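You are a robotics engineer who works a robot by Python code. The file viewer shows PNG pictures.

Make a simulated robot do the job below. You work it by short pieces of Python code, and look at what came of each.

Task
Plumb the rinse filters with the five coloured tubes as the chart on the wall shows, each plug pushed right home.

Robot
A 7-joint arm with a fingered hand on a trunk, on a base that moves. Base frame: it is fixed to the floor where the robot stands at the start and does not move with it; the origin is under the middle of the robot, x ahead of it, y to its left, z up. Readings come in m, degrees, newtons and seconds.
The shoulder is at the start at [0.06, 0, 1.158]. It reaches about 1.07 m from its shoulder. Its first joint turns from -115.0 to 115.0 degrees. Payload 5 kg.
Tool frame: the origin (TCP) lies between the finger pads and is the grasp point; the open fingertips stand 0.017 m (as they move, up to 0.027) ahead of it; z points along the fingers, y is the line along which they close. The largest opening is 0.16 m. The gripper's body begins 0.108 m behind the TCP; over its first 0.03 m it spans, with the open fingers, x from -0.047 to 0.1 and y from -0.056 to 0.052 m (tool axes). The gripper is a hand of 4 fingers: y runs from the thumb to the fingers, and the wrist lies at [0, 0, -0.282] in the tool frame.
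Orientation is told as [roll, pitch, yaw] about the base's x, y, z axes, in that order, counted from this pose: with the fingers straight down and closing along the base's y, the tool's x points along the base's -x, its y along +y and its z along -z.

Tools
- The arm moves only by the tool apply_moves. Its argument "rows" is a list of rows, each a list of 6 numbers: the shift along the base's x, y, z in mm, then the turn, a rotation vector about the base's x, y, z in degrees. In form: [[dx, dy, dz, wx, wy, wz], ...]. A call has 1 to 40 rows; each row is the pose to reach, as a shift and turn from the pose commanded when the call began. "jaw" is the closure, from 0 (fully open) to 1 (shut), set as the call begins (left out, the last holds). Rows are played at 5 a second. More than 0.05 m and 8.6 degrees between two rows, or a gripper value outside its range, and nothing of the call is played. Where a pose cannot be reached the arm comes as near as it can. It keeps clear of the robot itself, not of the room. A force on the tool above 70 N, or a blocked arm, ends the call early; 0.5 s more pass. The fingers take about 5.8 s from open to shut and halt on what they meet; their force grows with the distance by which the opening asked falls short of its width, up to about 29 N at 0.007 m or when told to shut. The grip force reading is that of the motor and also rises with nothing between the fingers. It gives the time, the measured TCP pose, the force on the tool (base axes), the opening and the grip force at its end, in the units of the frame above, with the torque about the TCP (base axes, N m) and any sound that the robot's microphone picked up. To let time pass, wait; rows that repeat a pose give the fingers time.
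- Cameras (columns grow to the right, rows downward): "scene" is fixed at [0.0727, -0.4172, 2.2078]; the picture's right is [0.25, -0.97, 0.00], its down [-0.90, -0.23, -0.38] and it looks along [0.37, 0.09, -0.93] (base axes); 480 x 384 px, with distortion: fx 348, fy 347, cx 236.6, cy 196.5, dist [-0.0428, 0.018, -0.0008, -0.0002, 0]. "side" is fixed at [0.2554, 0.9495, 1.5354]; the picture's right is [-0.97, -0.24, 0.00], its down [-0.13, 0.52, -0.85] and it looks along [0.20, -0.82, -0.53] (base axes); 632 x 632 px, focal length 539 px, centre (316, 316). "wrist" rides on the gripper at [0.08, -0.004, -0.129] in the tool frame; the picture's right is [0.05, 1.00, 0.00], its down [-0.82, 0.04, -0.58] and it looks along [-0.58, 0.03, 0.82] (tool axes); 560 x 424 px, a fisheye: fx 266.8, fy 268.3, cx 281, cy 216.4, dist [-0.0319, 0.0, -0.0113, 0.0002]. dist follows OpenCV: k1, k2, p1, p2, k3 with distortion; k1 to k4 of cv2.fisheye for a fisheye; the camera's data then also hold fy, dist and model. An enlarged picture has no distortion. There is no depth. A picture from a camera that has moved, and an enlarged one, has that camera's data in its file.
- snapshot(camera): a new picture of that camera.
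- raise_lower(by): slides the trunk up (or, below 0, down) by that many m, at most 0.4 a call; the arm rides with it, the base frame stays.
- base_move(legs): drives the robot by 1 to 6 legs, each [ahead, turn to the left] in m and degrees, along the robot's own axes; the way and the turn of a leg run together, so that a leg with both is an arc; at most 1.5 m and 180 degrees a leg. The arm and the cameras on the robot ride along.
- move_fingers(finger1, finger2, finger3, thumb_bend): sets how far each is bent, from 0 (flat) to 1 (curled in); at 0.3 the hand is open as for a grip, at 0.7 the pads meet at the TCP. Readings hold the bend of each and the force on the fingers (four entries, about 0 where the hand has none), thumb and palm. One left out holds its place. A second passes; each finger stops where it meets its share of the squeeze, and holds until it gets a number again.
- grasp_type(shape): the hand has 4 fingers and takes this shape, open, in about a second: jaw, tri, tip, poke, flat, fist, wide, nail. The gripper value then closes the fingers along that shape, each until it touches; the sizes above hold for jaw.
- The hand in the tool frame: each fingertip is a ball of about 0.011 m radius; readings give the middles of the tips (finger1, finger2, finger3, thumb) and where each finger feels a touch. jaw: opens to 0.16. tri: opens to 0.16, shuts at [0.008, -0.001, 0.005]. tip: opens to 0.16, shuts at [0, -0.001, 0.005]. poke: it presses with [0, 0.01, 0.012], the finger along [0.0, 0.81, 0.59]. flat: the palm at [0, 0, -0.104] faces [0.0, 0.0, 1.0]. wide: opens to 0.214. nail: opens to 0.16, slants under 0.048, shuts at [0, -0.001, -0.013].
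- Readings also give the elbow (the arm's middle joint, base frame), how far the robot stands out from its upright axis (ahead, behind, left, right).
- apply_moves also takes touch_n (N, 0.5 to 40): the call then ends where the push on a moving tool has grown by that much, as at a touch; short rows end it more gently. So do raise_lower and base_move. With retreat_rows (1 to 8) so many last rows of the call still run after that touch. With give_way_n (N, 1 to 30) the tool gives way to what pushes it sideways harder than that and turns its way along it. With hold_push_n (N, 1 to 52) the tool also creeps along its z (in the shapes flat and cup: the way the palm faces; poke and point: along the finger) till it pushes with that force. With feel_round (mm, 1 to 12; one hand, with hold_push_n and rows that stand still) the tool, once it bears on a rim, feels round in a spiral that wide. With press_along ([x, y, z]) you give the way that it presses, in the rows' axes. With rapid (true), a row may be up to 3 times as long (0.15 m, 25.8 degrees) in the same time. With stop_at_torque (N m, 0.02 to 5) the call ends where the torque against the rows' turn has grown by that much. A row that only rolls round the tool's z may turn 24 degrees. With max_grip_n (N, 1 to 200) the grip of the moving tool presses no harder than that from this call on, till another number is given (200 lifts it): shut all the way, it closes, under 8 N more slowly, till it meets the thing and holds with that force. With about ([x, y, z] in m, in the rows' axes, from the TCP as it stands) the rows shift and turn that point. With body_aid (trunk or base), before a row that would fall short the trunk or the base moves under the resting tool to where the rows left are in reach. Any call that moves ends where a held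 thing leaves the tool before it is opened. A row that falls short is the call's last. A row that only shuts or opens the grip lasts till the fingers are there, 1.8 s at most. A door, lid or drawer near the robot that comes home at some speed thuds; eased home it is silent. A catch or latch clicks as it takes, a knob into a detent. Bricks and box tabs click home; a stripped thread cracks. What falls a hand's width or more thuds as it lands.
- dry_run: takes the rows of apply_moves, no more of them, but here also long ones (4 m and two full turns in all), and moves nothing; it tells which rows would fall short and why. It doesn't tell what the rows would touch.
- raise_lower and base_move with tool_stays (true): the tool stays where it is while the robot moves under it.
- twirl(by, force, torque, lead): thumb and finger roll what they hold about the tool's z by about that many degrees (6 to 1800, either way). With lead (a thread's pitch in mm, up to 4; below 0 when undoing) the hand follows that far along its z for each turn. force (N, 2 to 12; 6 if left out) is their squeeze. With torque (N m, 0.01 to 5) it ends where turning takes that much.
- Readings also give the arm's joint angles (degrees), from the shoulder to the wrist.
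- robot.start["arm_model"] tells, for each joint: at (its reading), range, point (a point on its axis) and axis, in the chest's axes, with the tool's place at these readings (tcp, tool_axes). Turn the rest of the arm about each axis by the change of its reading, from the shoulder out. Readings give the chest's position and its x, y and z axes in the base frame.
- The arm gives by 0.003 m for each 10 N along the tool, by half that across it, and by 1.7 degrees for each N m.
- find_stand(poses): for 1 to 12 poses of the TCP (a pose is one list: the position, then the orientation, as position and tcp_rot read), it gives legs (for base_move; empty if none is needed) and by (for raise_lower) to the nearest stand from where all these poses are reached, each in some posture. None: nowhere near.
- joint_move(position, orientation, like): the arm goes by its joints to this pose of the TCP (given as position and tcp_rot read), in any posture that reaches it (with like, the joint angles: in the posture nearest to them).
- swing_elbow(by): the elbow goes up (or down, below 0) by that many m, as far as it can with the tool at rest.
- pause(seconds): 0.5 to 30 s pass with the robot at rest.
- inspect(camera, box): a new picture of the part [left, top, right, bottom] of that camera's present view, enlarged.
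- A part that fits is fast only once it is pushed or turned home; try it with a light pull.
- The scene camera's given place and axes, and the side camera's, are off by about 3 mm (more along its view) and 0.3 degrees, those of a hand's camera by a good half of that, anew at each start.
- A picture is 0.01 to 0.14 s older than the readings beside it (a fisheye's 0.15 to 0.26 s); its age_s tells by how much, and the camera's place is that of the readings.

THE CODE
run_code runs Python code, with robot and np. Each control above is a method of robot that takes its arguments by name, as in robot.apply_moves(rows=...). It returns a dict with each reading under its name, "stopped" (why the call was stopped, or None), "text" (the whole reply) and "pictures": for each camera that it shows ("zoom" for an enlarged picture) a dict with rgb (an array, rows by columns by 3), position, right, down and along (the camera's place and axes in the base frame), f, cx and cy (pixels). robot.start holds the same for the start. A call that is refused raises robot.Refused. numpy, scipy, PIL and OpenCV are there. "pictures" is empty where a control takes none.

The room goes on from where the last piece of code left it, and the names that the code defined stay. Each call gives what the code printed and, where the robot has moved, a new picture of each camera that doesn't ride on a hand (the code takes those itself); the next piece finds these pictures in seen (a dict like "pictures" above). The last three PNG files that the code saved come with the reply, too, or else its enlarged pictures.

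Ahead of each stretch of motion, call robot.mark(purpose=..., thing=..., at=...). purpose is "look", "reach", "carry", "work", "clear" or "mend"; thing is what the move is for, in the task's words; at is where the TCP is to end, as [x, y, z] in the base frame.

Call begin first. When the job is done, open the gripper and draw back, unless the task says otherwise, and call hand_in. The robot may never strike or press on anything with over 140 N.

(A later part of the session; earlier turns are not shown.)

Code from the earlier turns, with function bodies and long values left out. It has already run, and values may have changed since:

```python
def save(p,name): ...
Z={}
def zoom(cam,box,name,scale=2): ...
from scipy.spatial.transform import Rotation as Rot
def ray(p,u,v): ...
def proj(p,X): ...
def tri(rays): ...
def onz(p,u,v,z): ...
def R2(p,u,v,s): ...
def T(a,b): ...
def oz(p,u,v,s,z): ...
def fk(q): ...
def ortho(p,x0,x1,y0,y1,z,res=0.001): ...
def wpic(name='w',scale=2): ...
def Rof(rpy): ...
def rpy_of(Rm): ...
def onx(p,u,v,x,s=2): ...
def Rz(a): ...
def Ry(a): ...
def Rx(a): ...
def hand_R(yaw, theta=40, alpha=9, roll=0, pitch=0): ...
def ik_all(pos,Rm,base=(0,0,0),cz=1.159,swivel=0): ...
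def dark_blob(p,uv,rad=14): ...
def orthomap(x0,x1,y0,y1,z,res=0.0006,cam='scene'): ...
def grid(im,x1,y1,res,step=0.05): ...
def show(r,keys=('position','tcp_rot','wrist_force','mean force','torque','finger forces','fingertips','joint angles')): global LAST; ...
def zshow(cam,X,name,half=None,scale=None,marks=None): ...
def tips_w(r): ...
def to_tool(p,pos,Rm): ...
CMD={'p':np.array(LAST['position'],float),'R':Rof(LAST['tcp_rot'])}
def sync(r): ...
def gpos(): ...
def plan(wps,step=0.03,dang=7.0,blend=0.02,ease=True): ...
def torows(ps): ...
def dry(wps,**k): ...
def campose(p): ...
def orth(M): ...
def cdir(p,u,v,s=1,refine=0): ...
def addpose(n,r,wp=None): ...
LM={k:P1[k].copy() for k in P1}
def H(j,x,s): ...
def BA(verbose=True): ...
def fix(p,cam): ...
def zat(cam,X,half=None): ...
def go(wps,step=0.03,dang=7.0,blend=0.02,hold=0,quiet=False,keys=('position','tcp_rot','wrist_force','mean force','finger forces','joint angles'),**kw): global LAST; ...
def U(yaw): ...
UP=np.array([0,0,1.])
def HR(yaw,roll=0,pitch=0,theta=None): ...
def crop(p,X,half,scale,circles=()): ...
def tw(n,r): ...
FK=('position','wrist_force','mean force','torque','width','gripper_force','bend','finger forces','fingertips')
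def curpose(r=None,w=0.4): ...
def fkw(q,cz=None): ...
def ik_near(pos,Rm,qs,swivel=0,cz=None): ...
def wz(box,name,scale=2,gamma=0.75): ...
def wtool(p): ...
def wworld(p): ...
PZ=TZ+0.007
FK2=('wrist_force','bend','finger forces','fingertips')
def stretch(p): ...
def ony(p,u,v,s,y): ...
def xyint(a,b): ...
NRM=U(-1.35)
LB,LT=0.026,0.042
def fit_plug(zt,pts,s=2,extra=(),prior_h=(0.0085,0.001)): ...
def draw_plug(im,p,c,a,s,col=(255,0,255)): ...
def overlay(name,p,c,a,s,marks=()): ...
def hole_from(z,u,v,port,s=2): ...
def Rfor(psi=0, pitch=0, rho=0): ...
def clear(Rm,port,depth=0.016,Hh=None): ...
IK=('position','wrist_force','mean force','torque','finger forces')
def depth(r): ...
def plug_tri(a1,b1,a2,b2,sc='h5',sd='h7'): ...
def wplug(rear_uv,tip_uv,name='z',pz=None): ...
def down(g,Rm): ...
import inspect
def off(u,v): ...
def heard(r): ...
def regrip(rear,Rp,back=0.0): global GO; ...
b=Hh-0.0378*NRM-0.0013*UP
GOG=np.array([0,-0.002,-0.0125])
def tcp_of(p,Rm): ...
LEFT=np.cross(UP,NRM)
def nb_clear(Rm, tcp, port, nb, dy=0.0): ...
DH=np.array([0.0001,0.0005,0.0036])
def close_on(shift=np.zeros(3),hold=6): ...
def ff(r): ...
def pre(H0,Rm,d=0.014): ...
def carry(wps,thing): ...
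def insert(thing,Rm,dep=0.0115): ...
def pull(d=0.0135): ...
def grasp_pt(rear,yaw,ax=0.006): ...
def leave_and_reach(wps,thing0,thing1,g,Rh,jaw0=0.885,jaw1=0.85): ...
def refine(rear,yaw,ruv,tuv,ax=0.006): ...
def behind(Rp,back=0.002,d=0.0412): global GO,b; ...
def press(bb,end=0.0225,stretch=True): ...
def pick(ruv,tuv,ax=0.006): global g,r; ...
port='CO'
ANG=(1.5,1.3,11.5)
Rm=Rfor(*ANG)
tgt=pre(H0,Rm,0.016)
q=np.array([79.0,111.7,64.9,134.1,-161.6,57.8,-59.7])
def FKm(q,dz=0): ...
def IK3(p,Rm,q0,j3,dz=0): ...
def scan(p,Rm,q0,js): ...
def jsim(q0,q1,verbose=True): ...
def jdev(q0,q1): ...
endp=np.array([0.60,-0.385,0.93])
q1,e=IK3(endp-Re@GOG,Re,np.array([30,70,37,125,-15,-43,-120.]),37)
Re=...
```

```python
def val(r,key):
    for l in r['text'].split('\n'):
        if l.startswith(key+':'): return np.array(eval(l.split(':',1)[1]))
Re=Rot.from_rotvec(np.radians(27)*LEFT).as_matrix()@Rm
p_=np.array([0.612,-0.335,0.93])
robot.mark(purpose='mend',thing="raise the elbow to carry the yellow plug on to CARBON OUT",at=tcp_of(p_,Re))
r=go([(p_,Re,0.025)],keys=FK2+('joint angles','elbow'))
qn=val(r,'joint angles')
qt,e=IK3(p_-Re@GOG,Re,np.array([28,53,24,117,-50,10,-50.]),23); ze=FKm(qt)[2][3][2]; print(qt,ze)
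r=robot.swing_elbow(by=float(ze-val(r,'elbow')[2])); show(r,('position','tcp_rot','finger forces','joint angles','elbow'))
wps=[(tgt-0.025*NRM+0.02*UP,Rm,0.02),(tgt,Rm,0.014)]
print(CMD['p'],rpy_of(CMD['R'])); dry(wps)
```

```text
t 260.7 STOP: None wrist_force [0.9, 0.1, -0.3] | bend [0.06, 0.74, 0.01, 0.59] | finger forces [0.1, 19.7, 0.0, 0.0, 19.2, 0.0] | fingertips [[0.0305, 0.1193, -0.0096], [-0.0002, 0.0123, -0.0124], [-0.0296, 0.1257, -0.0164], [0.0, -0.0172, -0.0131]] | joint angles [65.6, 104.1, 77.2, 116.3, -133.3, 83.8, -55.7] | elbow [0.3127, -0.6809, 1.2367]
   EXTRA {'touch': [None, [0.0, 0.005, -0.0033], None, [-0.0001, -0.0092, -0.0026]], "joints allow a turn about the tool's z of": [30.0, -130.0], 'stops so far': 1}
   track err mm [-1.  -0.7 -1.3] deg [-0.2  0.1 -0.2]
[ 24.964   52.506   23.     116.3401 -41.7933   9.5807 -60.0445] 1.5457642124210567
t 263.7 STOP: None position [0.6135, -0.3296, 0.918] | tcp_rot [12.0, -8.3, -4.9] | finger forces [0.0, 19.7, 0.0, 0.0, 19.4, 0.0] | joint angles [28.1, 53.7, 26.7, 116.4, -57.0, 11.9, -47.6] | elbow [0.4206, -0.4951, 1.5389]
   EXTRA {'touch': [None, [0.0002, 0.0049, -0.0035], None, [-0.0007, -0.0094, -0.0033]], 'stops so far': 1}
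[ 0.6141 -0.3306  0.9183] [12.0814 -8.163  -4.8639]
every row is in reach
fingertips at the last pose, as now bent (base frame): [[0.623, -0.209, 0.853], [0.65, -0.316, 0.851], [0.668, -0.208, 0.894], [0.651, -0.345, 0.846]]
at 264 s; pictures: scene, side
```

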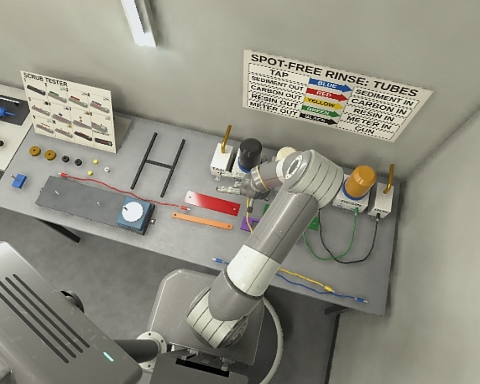

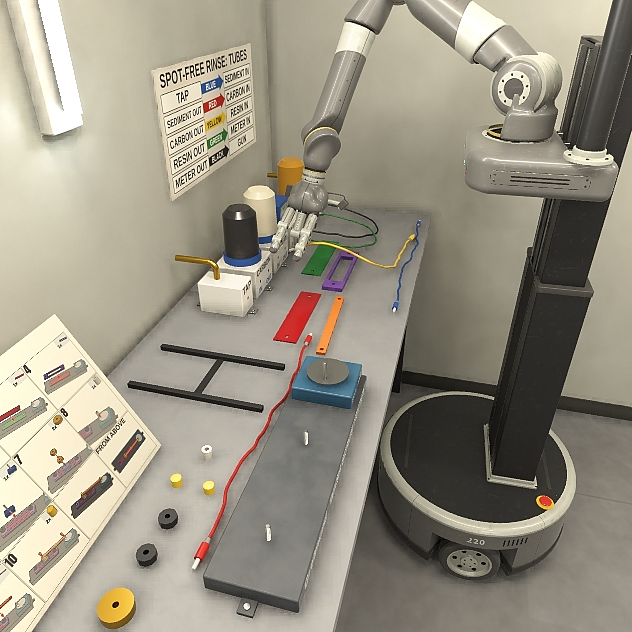

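```python
import io, contextlib
def ok(wps):
    s=io.StringIO()
    with contextlib.redirect_stdout(s): dry(wps)
    t=s.getvalue(); print(t.split('\n')[0][:300]); return 'fall short' not in t and 'in reach' in t
robot.mark(purpose='carry',thing="yellow tube's left plug to CARBON OUT",at=tcp_of(tgt,Rm))
r=go(wps,hold=1,keys=FK+('joint angles','elbow'))
curpose()
wz([230,165,330,241],'z'); wpic('w')
```

```text
t 265.8 STOP: None position [0.6589, -0.3277, 0.8385] | wrist_force [-0.3, -0.2, -0.1] | torque [-0.01, 0.03, 0.0] | width 0.1249 | gripper_force 19.7 | bend [0.06, 0.74, 0.01, 0.59] | finger forces [0.0, 19.9, 0.0, 0.1, 20.1, 0.0] | fingertips [[0.0305, 0.1193, -0.0096], [-0.0002, 0.0123, -0.0124], [-0.0296, 0.1257, -0.0164], [0.0, -0.0172, -0.0131]] | joint angles [-5.0, 67.1, -8.3, 117.8, -8.1, -51.6, -48.7] | elbow [0.485, -0.3284, 1.4536]
   EXTRA {'touch': [None, [0.0, 0.0049, -0.0018], None, [0.0002, -0.0093, -0.0021]], "joints allow a turn about the tool's z of": [250.0, -170.0], 'stops so far': 1}
   track err mm [ 0.1 -2.1 -0.5] deg [-0.   0.  -0.1]
at 266 s; pictures: scene, side, z.png, w.png
```

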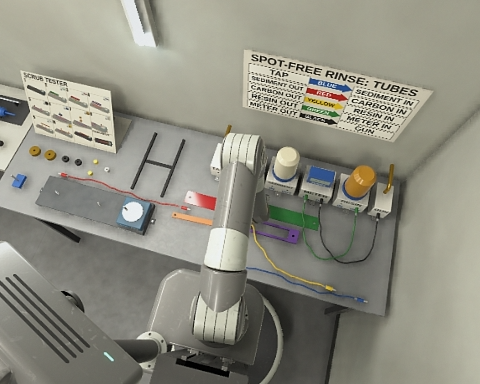

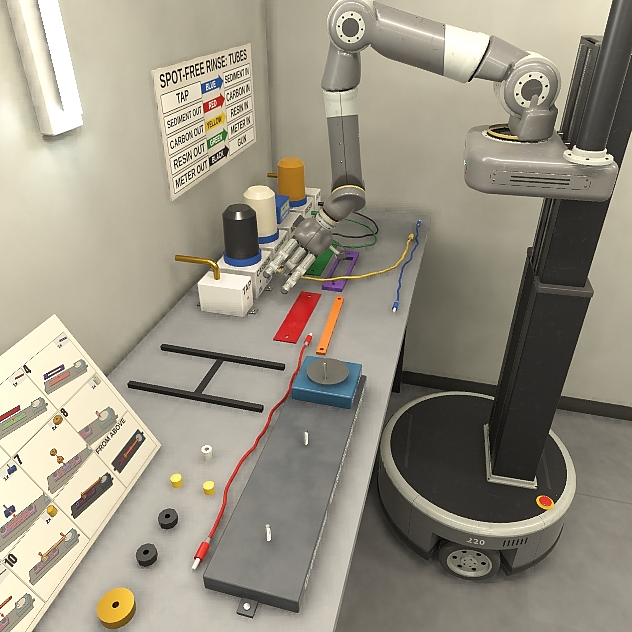

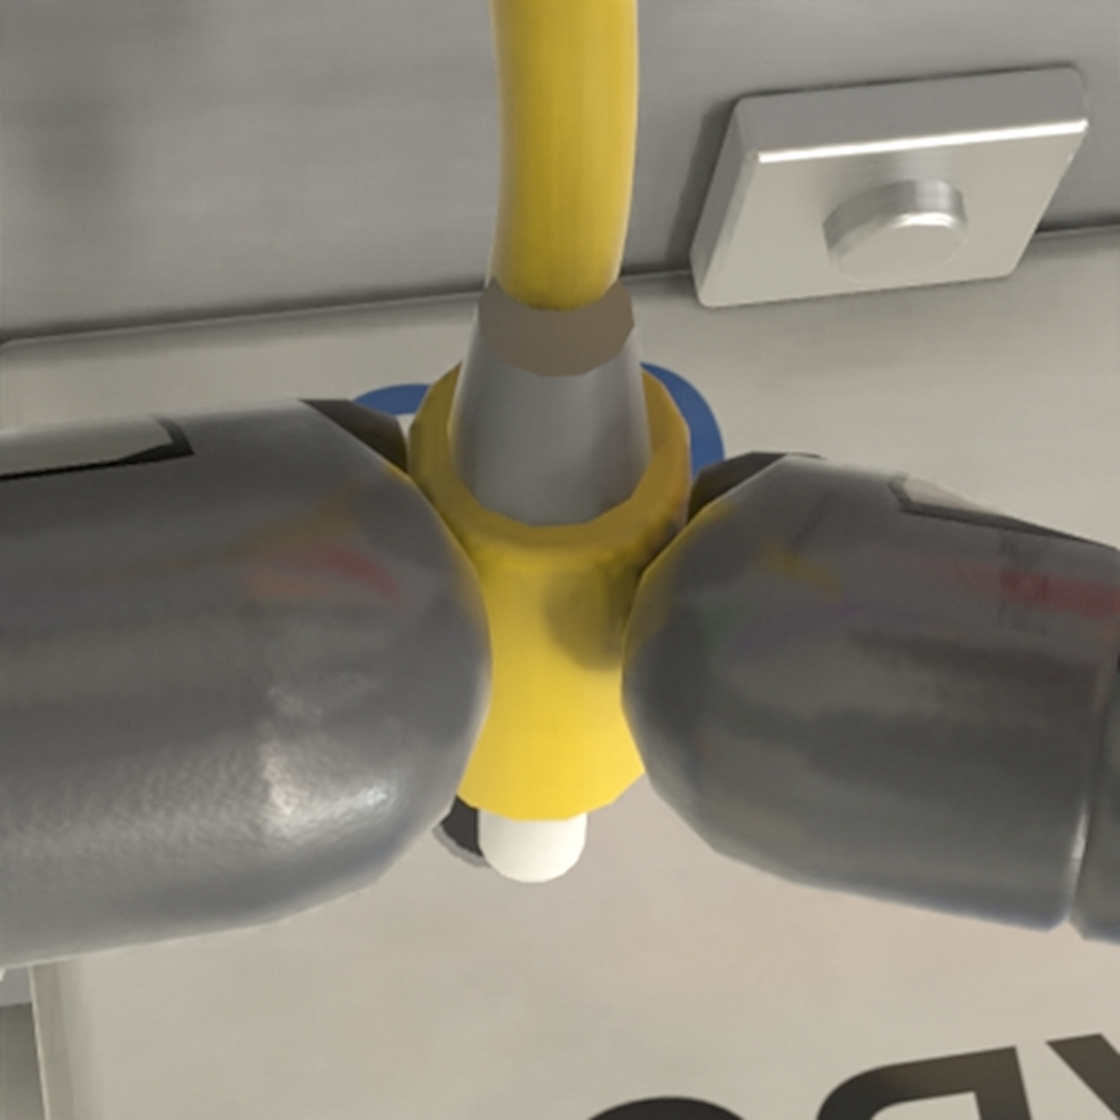

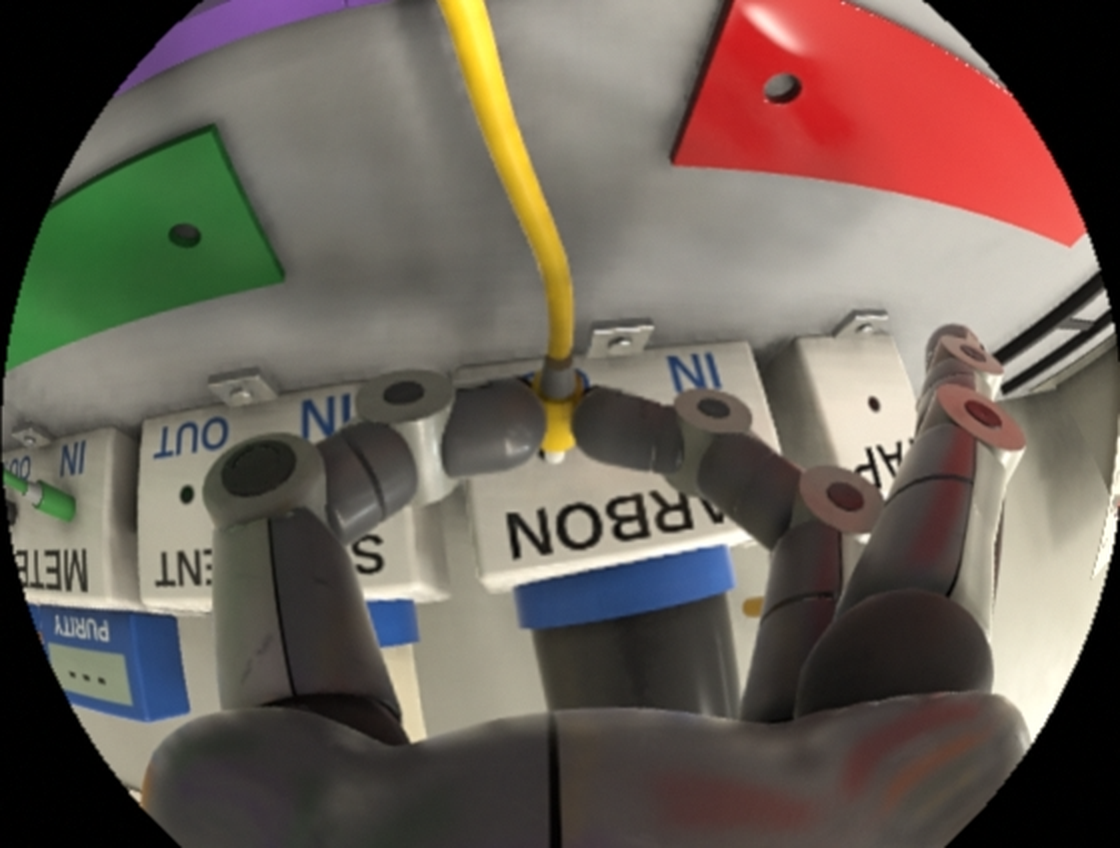

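```python
pts={'rear':[(406,460),(411,420),(432,385),(460,363),(645,368),(675,400),(690,440),(691,490),(550,563),(505,557),(600,555)],'front':[(460,795),(485,812),(520,821),(565,819),(605,804),(640,772)],'pin':[(478,840),(487,865),(508,879),(535,882),(562,875),(581,855),(586,830)]}
PC,PA=fit_plug(wtool(Z['z']),pts)
GO=PC+LT*PA
Hh=off(492,804)
print(PC,PA,Hh-LM[port])
for a in [ANG,(1.5,2.5,14),(2.5,2.5,14)]:
    R_=Rfor(*a); print(a,np.degrees(Rot.from_matrix(R_@CMD['R'].T).as_rotvec())); clear(R_,port,0.011)
```

```text
plug rear fwd,left,up mm / yaw,pitch [-3.6  0.3 -9.9  0.8 12.4] +- [0.5 0.1 0.2 0.1 0.2] rms 1.24
H2 [ 0.7034 -0.3292  0.8395] hole - tip: fwd,left,up mm [13.8148 -0.0275 -7.2147]
[ 0.0087 -0.0027 -0.0058] [-0.916   0.0134  0.401 ] [-0.     -0.      0.0023]
(1.5, 1.3, 11.5) [-0.1364 10.8899 -0.722 ]
f3nail gap -5.7 y -0.198 z 0.889 | f3tip gap -8.2 y -0.208 z 0.887 | f3dip gap -2.8 y -0.228 z 0.896 | thumb gap 13.8 y -0.347 z 0.844 | thnail gap 15.0 y -0.338 z 0.838 | f2nail gap 16.1 y -0.323 z 0.841 | thdip gap 15.0 y -0.369 z 0.844 | thpip gap 26.6 y -0.402 z 0.869 | block gap 5.7 y -0.351 z 0.959 | wrist gap 138.1 y -0.376 z 1.087
(1.5, 2.5, 14) [ 2.3567  9.7105 -0.4028]
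f3nail gap -4.5 y -0.201 z 0.896 | f3tip gap -7.0 y -0.211 z 0.893 | f3dip gap -1.4 y -0.231 z 0.901 | thumb gap 13.9 y -0.347 z 0.843 | thnail gap 15.0 y -0.338 z 0.838 | f2nail gap 16.2 y -0.323 z 0.841 | thdip gap 15.0 y -0.369 z 0.842 | thpip gap 27.1 y -0.403 z 0.866 | block gap 8.0 y -0.356 z 0.958 | wrist gap 142.9 y -0.387 z 1.082
(2.5, 2.5, 14) [2.2719 9.7307 0.5947]
f3nail gap -2.2 y -0.200 z 0.896 | f3tip gap -4.9 y -0.210 z 0.893 | f3dip gap 0.3 y -0.230 z 0.901 | thumb gap 13.5 y -0.347 z 0.843 | thnail gap 14.8 y -0.338 z 0.838 | f2nail gap 16.3 y -0.323 z 0.841 | thdip gap 14.3 y -0.370 z 0.842 | thpip gap 25.8 y -0.404 z 0.866 | block gap 7.6 y -0.356 z 0.958 | wrist gap 141.8 y -0.389 z 1.082
at 266 s; pictures: none, as the robot has not moved
```

```python
PA0=np.array([-0.83,-0.03,0.557]); PA0/=np.linalg.norm(PA0); PC0=np.array([0.0097,-0.0022,-0.0082])
def RSTD(*a):
    global PA
    s=PA; PA=PA0; R_=Rfor(*a); PA=s; return R_
Rm=Rfor(2,2.3,15.5)
robot.mark(purpose='work',thing="push yellow tube's plug home in CARBON OUT",at=tcp_of(Hh+0.016*NRM,Rm))
r=go([(Hh-0.008*NRM,Rm,0.005),(Hh-0.003*NRM,Rm,0.003)],dang=5,hold=1,keys=IK)
curpose()
wz([230,165,330,241],'z')
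```

```text
t 267.0 STOP: None position [0.6679, -0.3251, 0.8369] | wrist_force [-0.7, -0.3, -0.7] | torque [0.01, -0.05, -0.03] | finger forces [0.1, 19.9, 0.0, 0.1, 20.0, 0.1]
   EXTRA {'touch': [None, [-0.0004, 0.0053, -0.0032], None, [-0.0001, -0.0089, -0.002]], "joints allow a turn about the tool's z of": [330.0, -210.0], 'stops so far': 1}
   track err mm [-0.9  1.4 -0.2] deg [-0.   0.1 -0.1]
at 267 s; pictures: scene, side, z.png
```

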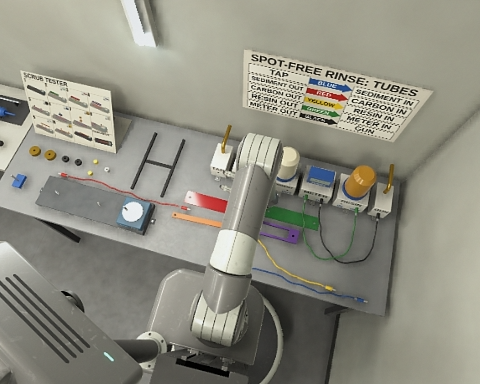

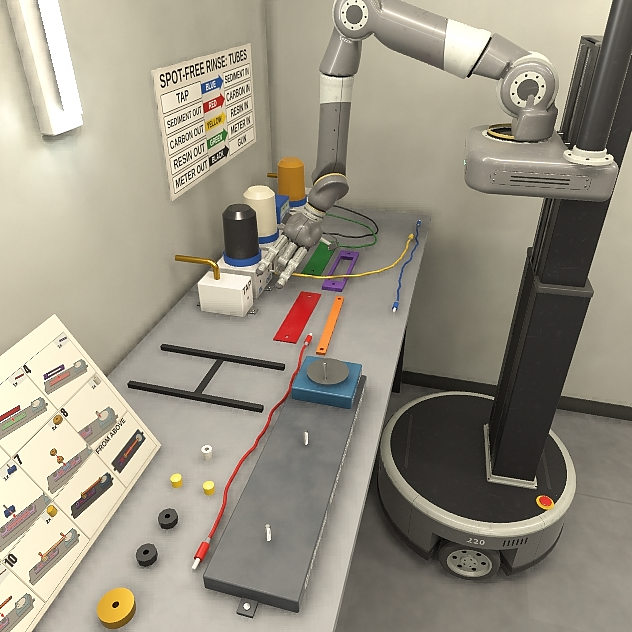

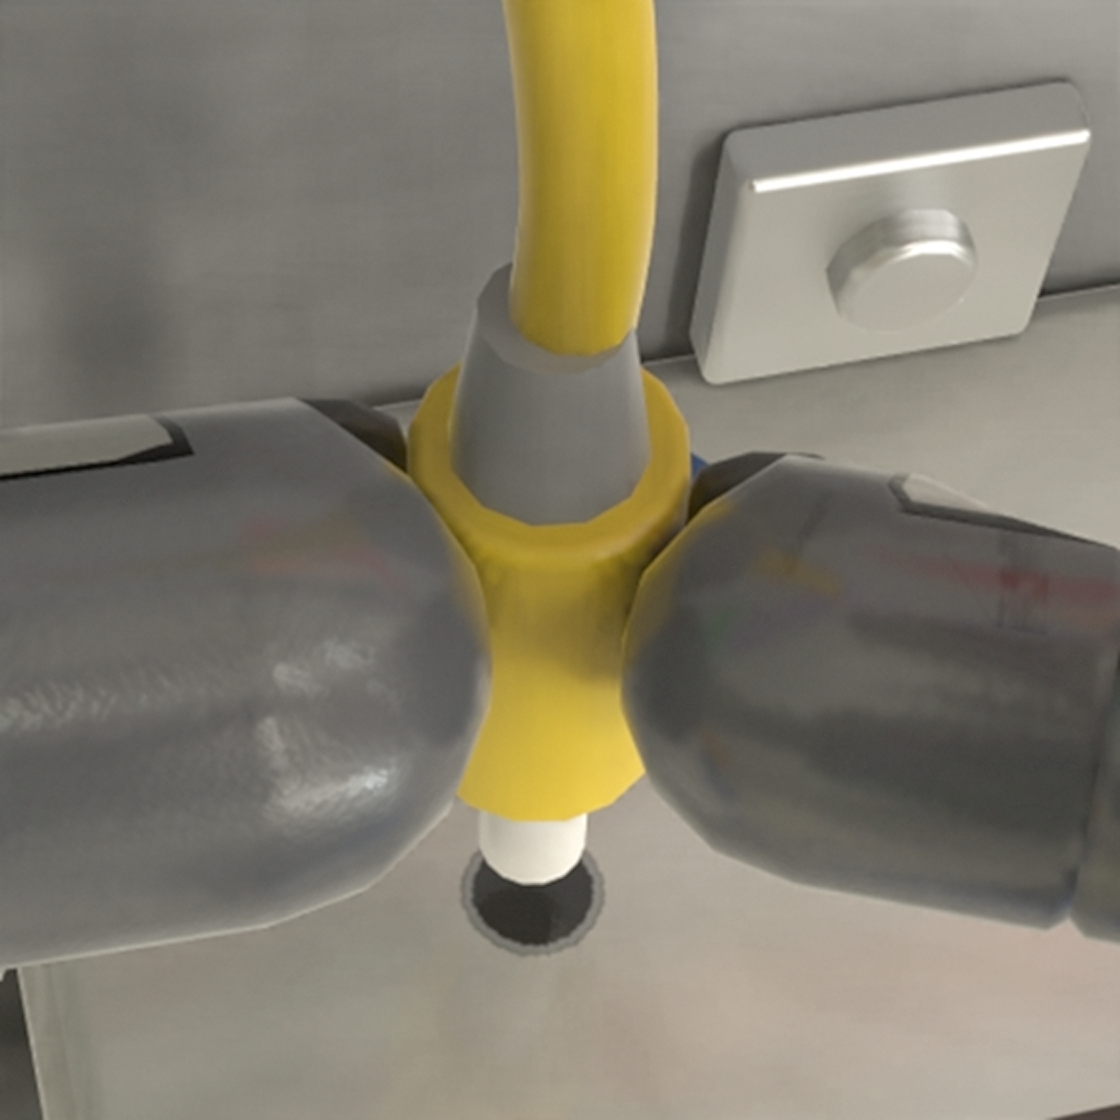

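```python
H1=Hh.copy(); H2=off(533,892)
zt=wtool(Z['z']); cam=CMD['p']+CMD['R']@np.array(zt['position']); d=H2-cam; print('view angle',np.degrees(np.arctan2(-d[2],d@NRM)),'dist',np.linalg.norm(d), 'ring dia mm',1000*72/zt['f']*(d@(CMD['R']@np.array(zt['along']))))
tipd=(GO-np.array(zt['position']))@np.array(zt['along']); print('pin dia',1000*53.5/zt['f']*tipd)
```

```text
H2 [ 0.7034 -0.3286  0.8407] hole - tip: fwd,left,up mm [3.3596 0.0231 1.3154]
view angle 24.127658515234042 dist 0.17899724412771006 ring dia mm 8.834279272747334
pin dia 6.478607604981152
at 267 s; pictures: none, as the robot has not moved
```

```python
Hh=H2-0.0006*UP
def insert2(Rm,dep=0.0135):
    r=go([(Hh-0.0015*NRM,Rm,0.0015),(Hh+dep*NRM,Rm,0.002)],blend=0.001,keys=IK,touch_n=8)
    print('depth',depth(r)); return r
r=insert2(Rm)
if depth(r)>7.5:
    r=behind(RSTD(2,-3,13),back=0.0025 if not r['stopped'] else 0.0006)
wz([230,165,330,241],'z')
```

```text
t 269.2 STOP: None position [0.6831, -0.3259, 0.8381] | wrist_force [-4.1, -0.1, 1.3] | torque [-0.03, -0.03, -0.02] | finger forces [0.0, 20.5, 0.1, 0.0, 20.4, 0.0]
   EXTRA {'touch': [None, [0.0001, 0.005, -0.0032], None, [0.0001, -0.0092, -0.0019]], "joints allow a turn about the tool's z of": [350.0, -210.0], 'stops so far': 1}
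   track err mm [-2.2  0.4  0.3] deg [ 0.1  0.2 -0.2]
depth 11.3
t 272.3 STOP: None position [0.6677, -0.3249, 0.8268] | wrist_force [-0.7, -0.9, -0.5] | torque [0.0, 0.03, -0.01] | finger forces [0.0, 0.1, 0.0, 0.0, 0.0, 0.0] | bend [0.03, 0.71, 0.01, 0.56]
   EXTRA {"joints allow a turn about the tool's z of": [280.0, -190.0], 'stops so far': 1}
   track err mm [-1.1  0.9 -0.6] deg [ 0.   0.1 -0.2]
at 272 s; pictures: scene, side, z.png
```

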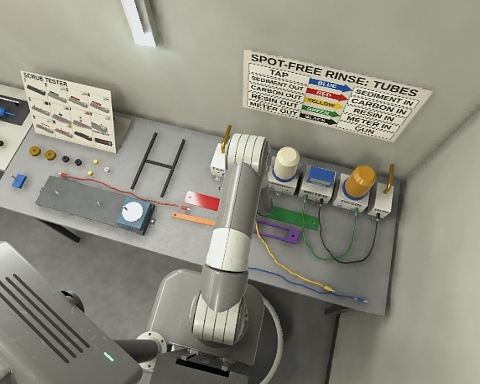

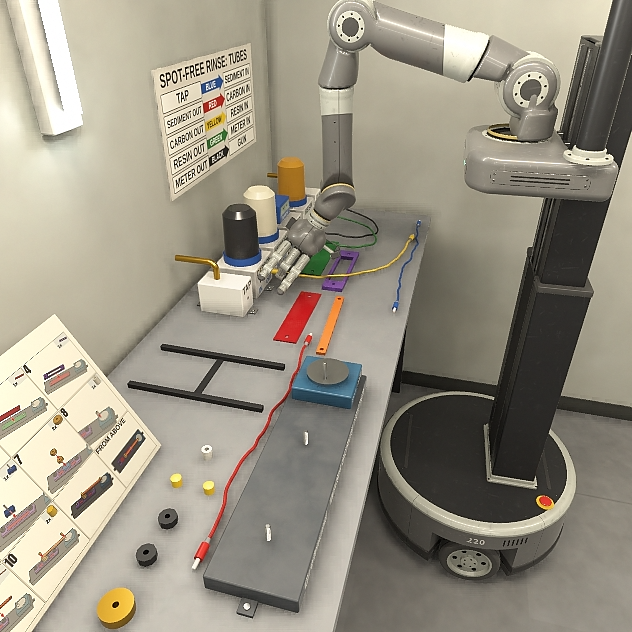

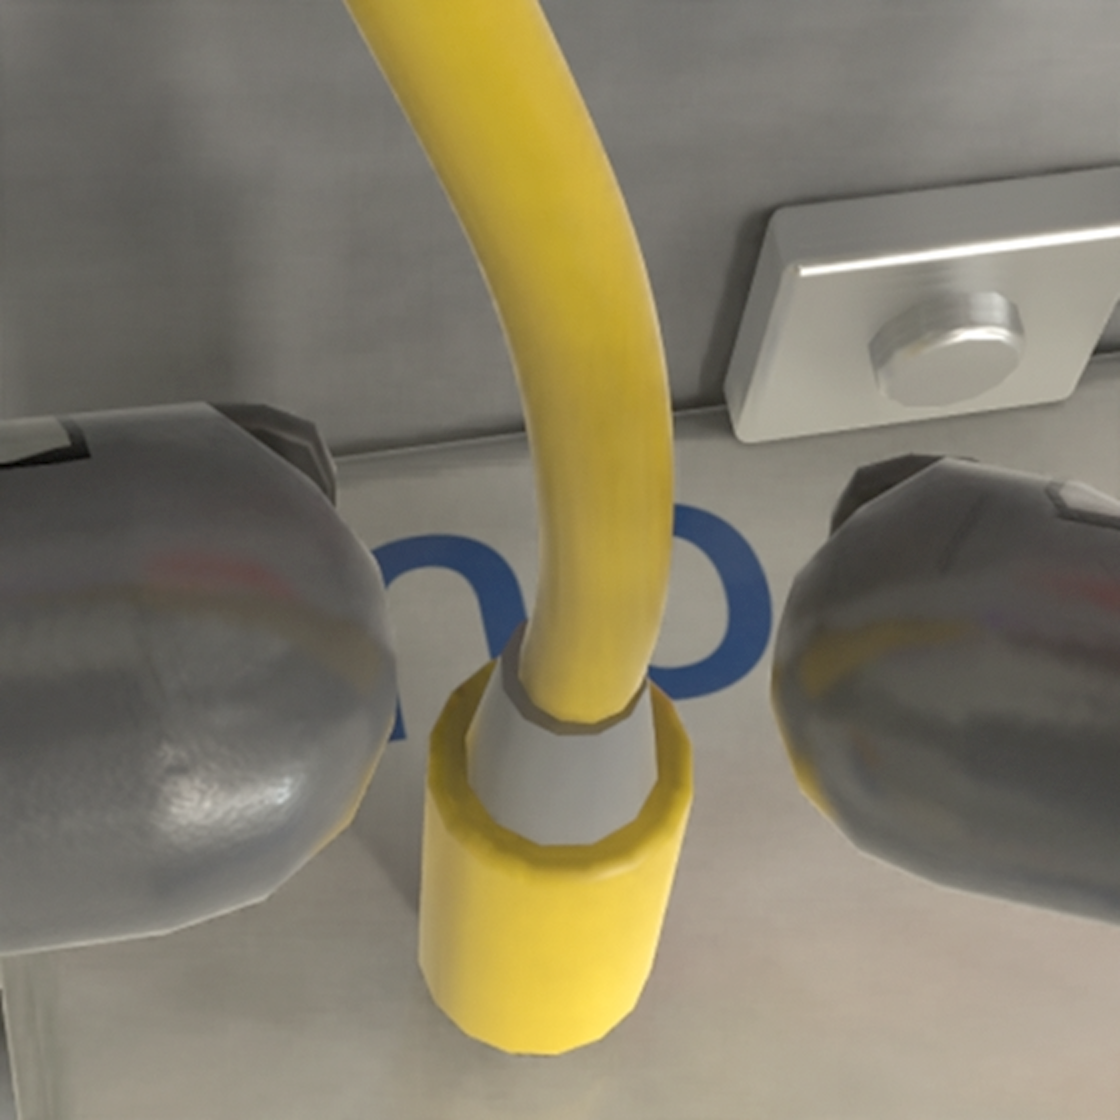

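```python
Hh=Hh+0.0013*UP
r=press(b+0.0015*UP-0.001*LEFT)
if heard(r): r=pull()
X=np.array([0.355,-0.72,PZ])
wz([230,165,330,241],'z')
zshow('scene',X,'h5'); zshow('side',X,'h7',half=30)
```

```text
t 273.2 STOP: None position [0.6682, -0.326, 0.8274] | wrist_force [1.1, -0.3, -0.4] | torque [0.02, -0.03, -0.06] | finger forces [0.1, 2.0, 0.1, 0.0, 2.8, 0.1] | bend [0.05, 0.74, 0.02, 0.86] | fingertips [[0.0297, 0.1201, -0.0108], [0.0001, 0.011, -0.0134], [-0.0292, 0.123, -0.0129], [-0.0002, -0.0165, -0.0152]]
   EXTRA {'touch': [None, [-0.0008, 0.0016, -0.0121], None, [-0.0006, -0.0051, -0.0129]], "joints allow a turn about the tool's z of": [280.0, -190.0], 'stops so far': 1}
   track err mm [-0.8  0.8 -1.5] deg [ 0.   0.1 -0.3]
t 274.1 STOP: None wrist_force [0.6, -0.1, 0.2] | bend [0.0, 0.74, 0.0, 0.87] | finger forces [0.0, 3.2, 0.0, 0.0, 4.3, 0.0] | fingertips [[0.0294, 0.1255, -0.0148], [-0.0002, 0.011, -0.0113], [-0.0299, 0.1257, -0.0175], [-0.0005, -0.015, -0.0153]]
   EXTRA {'touch': [None, [-0.0009, 0.0025, -0.0116], None, [-0.0006, -0.0052, -0.0127]], 'stops so far': 1}
t 276.8 STOP: None position [0.6773, -0.3257, 0.8281] | wrist_force [-17.3, 2.7, -0.5] | torque [-0.07, -0.15, -0.07] | finger forces [0.0, 8.8, 0.0, 0.1, 8.4, 0.0] | bend [0.0, 0.74, 0.0, 0.88] | fingertips [[0.0294, 0.1255, -0.0148], [-0.0001, 0.0108, -0.0134], [-0.0299, 0.1257, -0.0175], [0.0, -0.0149, -0.0162]]
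   EXTRA {'touch': [None, [-0.0009, 0.0036, -0.0128], None, [-0.0025, -0.0054, -0.0123]], "joints allow a turn about the tool's z of": [280.0, -190.0], 'heard': 'snap', 'stops so far': 1}
   track err mm [-10.2   1.6  -1.4] deg [-0.1  0.2 -0.2]
HEARD ['heard: snap']
t 278.1 STOP: None position [0.6755, -0.3253, 0.8293] | wrist_force [2.7, 2.4, -0.7] | torque [0.01, 0.03, -0.02] | finger forces [0.0, 4.5, 0.1, 0.1, 4.0, 0.1]
   EXTRA {'touch': [None, [-0.0013, 0.0032, -0.0121], None, [-0.0018, -0.0048, -0.0122]], "joints allow a turn about the tool's z of": [280.0, -190.0], 'stops so far': 1}
   track err mm [ 1.5  1.7 -0.2] deg [ 0.1 -0.2 -0.1]
HEARD []
at 278 s; pictures: scene, side, z.png, h5.png, h7.png
```

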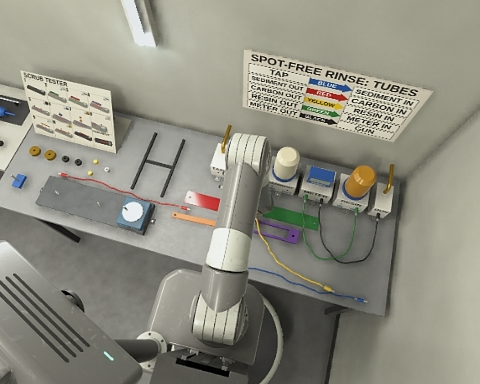

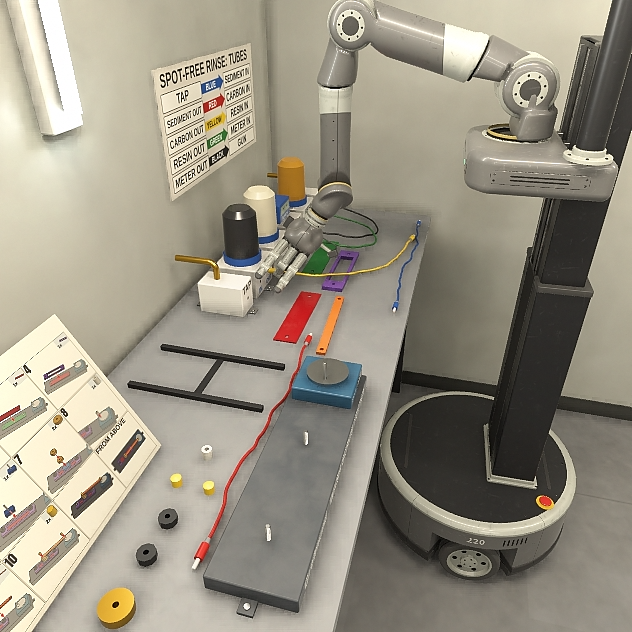

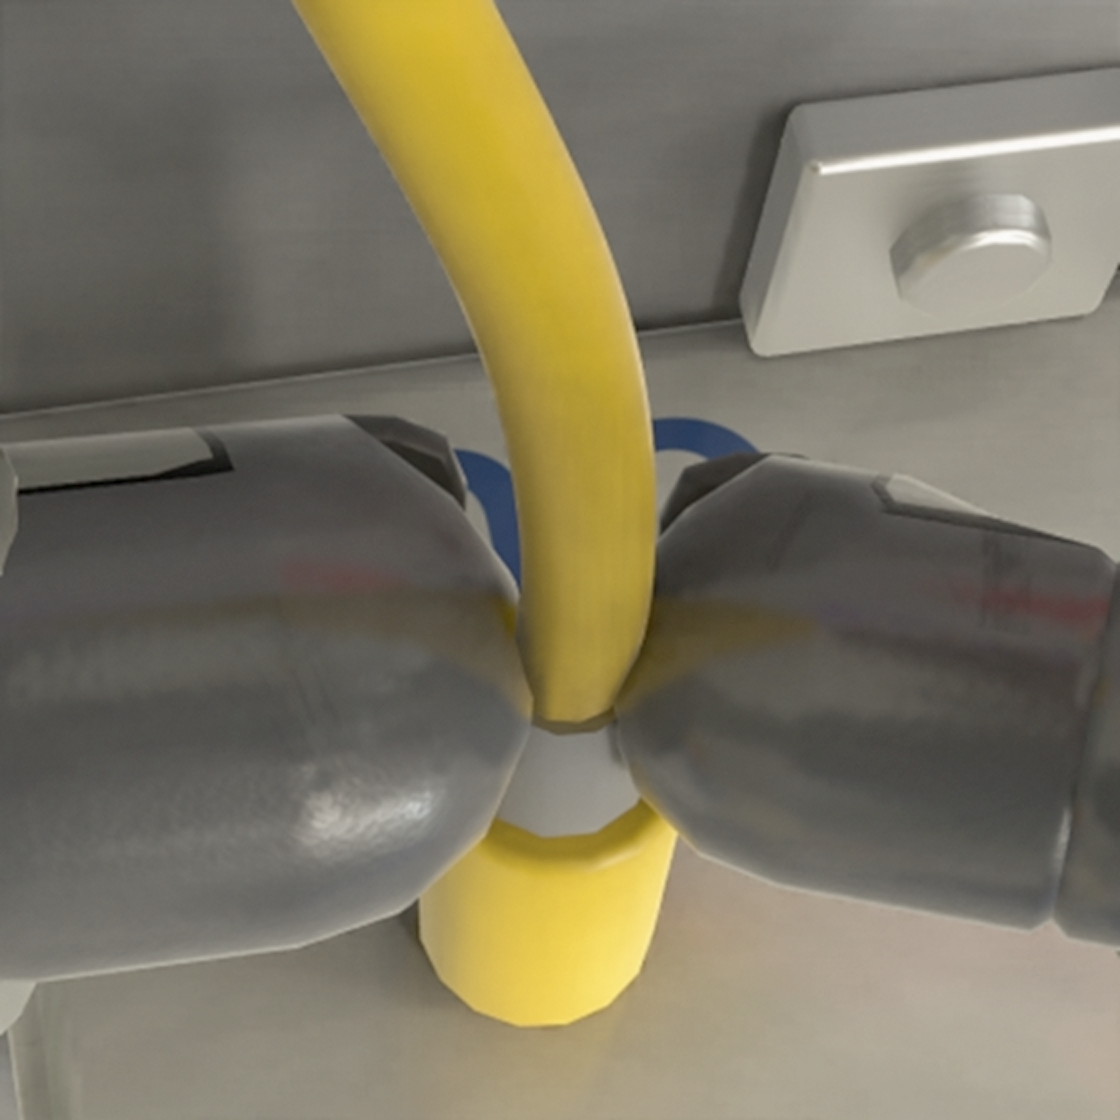

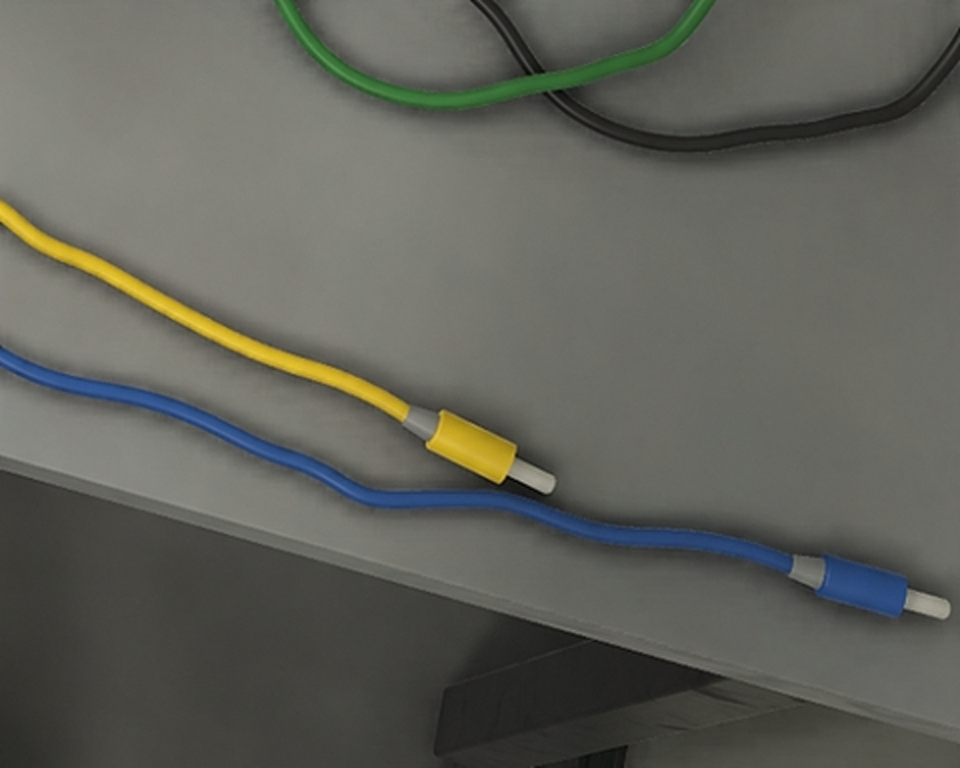

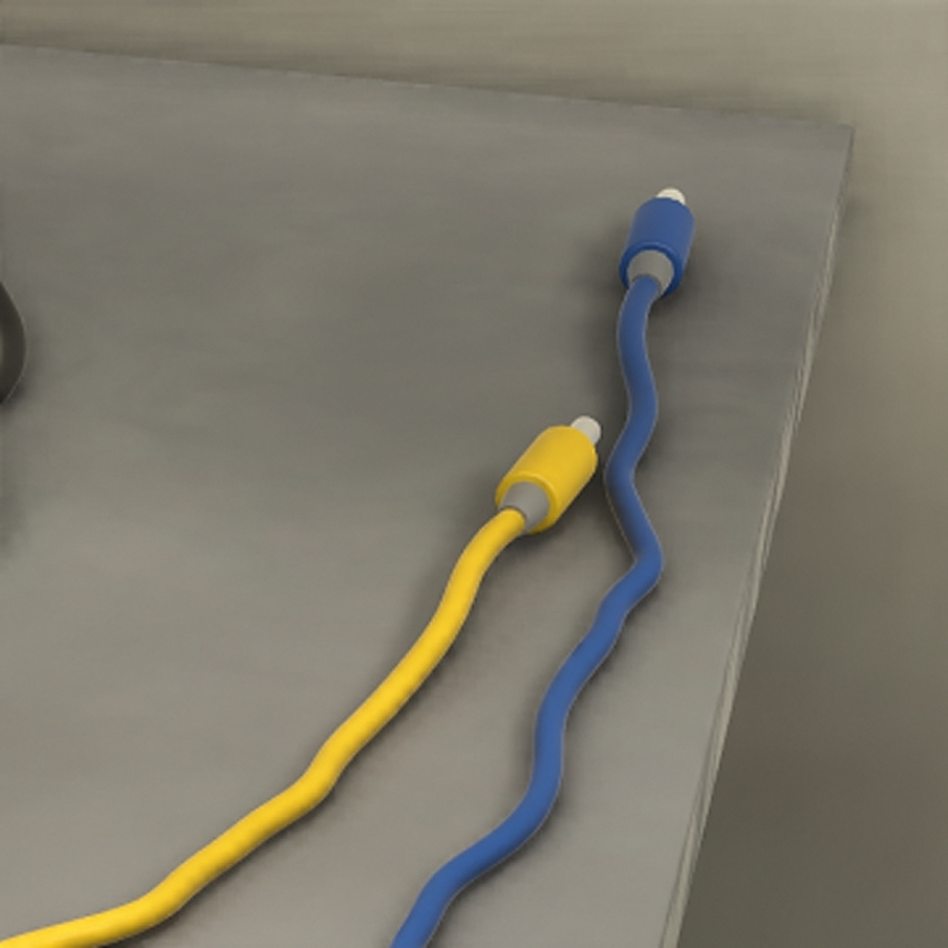

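```python
rear,yaw=np.array([0.3386,-0.2874,0.8055]),88.4
GO=GOG.copy()
g=grasp_pt(rear,yaw)+np.array([0.002,0,0]); hov=g+0.03*UP; Rh=HR(yaw+2)
g0=gpos()
wps=[(g0+0.001*UP,None,0.0005),(g0+0.028*UP-0.008*NRM,None,0.014),(np.array([0.58,-0.315,0.915]),HR(22,0,8),0.04),(np.array([0.44,-0.295,0.91]),HR(65,0,8),0.04),(hov+np.array([0.01,-0.002,0.015]),Rh,0.035),(hov,Rh,0.018)]
PC,PA=PC0.copy(),PA0.copy()
ANG=(1.5,1.3,8); Rn=Rfor(*ANG); tg=pre(LM['TAP']+DH,Rn,0.015)
cw=[(g+0.015*UP,Rh,0.008),(np.array([0.35,-0.24,0.87]),HR(88,0,2),0.03),(np.array([0.41,-0.12,0.93]),HR(76,0,4),0.04),(np.array([0.52,-0.075,0.96]),HR(52,0,8),0.035),(np.array([0.605,-0.11,0.94]),HR(22,0,6),0.035),(tg-0.03*NRM+0.025*UP+0.01*LEFT,Rn,0.03),(tg,Rn,0.014)]
print(ok(wps), ok(wps+cw))
```

```text
every row is in reach
every row is in reach
True True
at 278 s; pictures: scene, side
```

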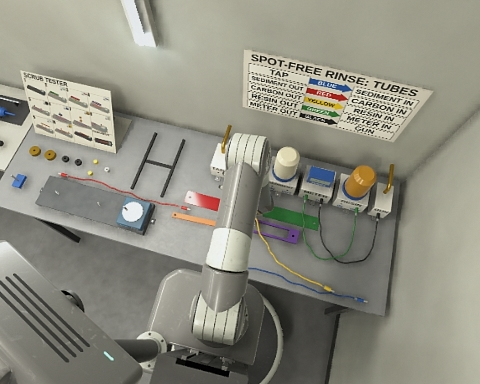

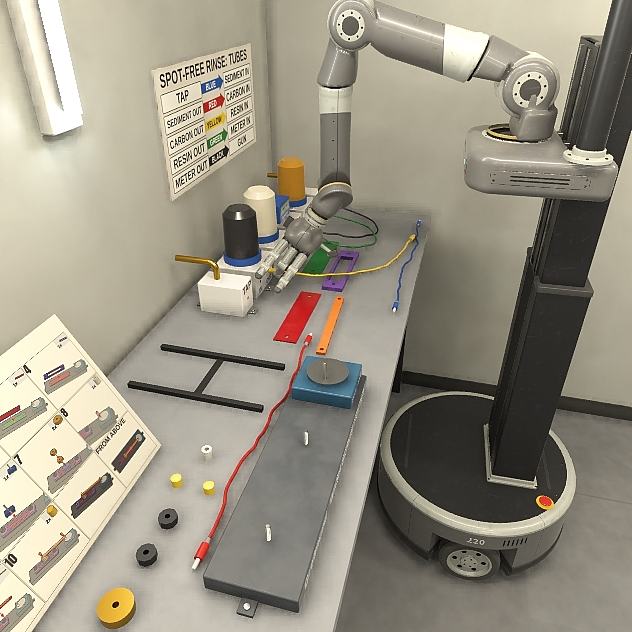

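```python
r=leave_and_reach(wps,"yellow tube in CARBON OUT","blue tube's left plug",g,Rh,jaw0=0.85)
zshow('side',LM['CO'],'h6',half=22)
```

```text
t 280.1 STOP: None position [0.6651, -0.3263, 0.8588] | wrist_force [-0.8, 0.3, 0.7] | torque [0.03, 0.0, -0.01] | finger forces [0.1, 0.1, 0.1, 0.1, 0.0, 0.0]
   EXTRA {"joints allow a turn about the tool's z of": [300.0, -210.0], 'stops so far': 1}
   track err mm [-0.9  0.5  1.3] deg [-0.  -0.2 -0.1]
t 283.9 STOP: None position [0.3404, -0.2748, 0.8374] | wrist_force [-0.5, -0.4, 0.7] | torque [0.05, -0.01, 0.03] | width 0.0262 | gripper_force 0.0 | bend [0.01, 0.69, 0.02, 0.55] | finger forces [0.0, 0.1, 0.0, 0.0, 0.0, 0.0] | fingertips [[0.0295, 0.1237, -0.0135], [0.0001, 0.0234, -0.0126], [-0.0305, 0.1238, -0.0147], [-0.0005, -0.0245, -0.0142]] | joint angles [-18.6, 76.9, -27.2, 131.9, -55.2, -78.5, -87.2] | elbow [0.4805, -0.249, 1.3922]
   EXTRA {"joints allow a turn about the tool's z of": [270.0, -120.0], 'stops so far': 1}
   track err mm [ 0.4 -0.4  0.7] deg [ 0.4  0.  -0.3]
at 284 s; pictures: scene, side, z.png, h6.png
```

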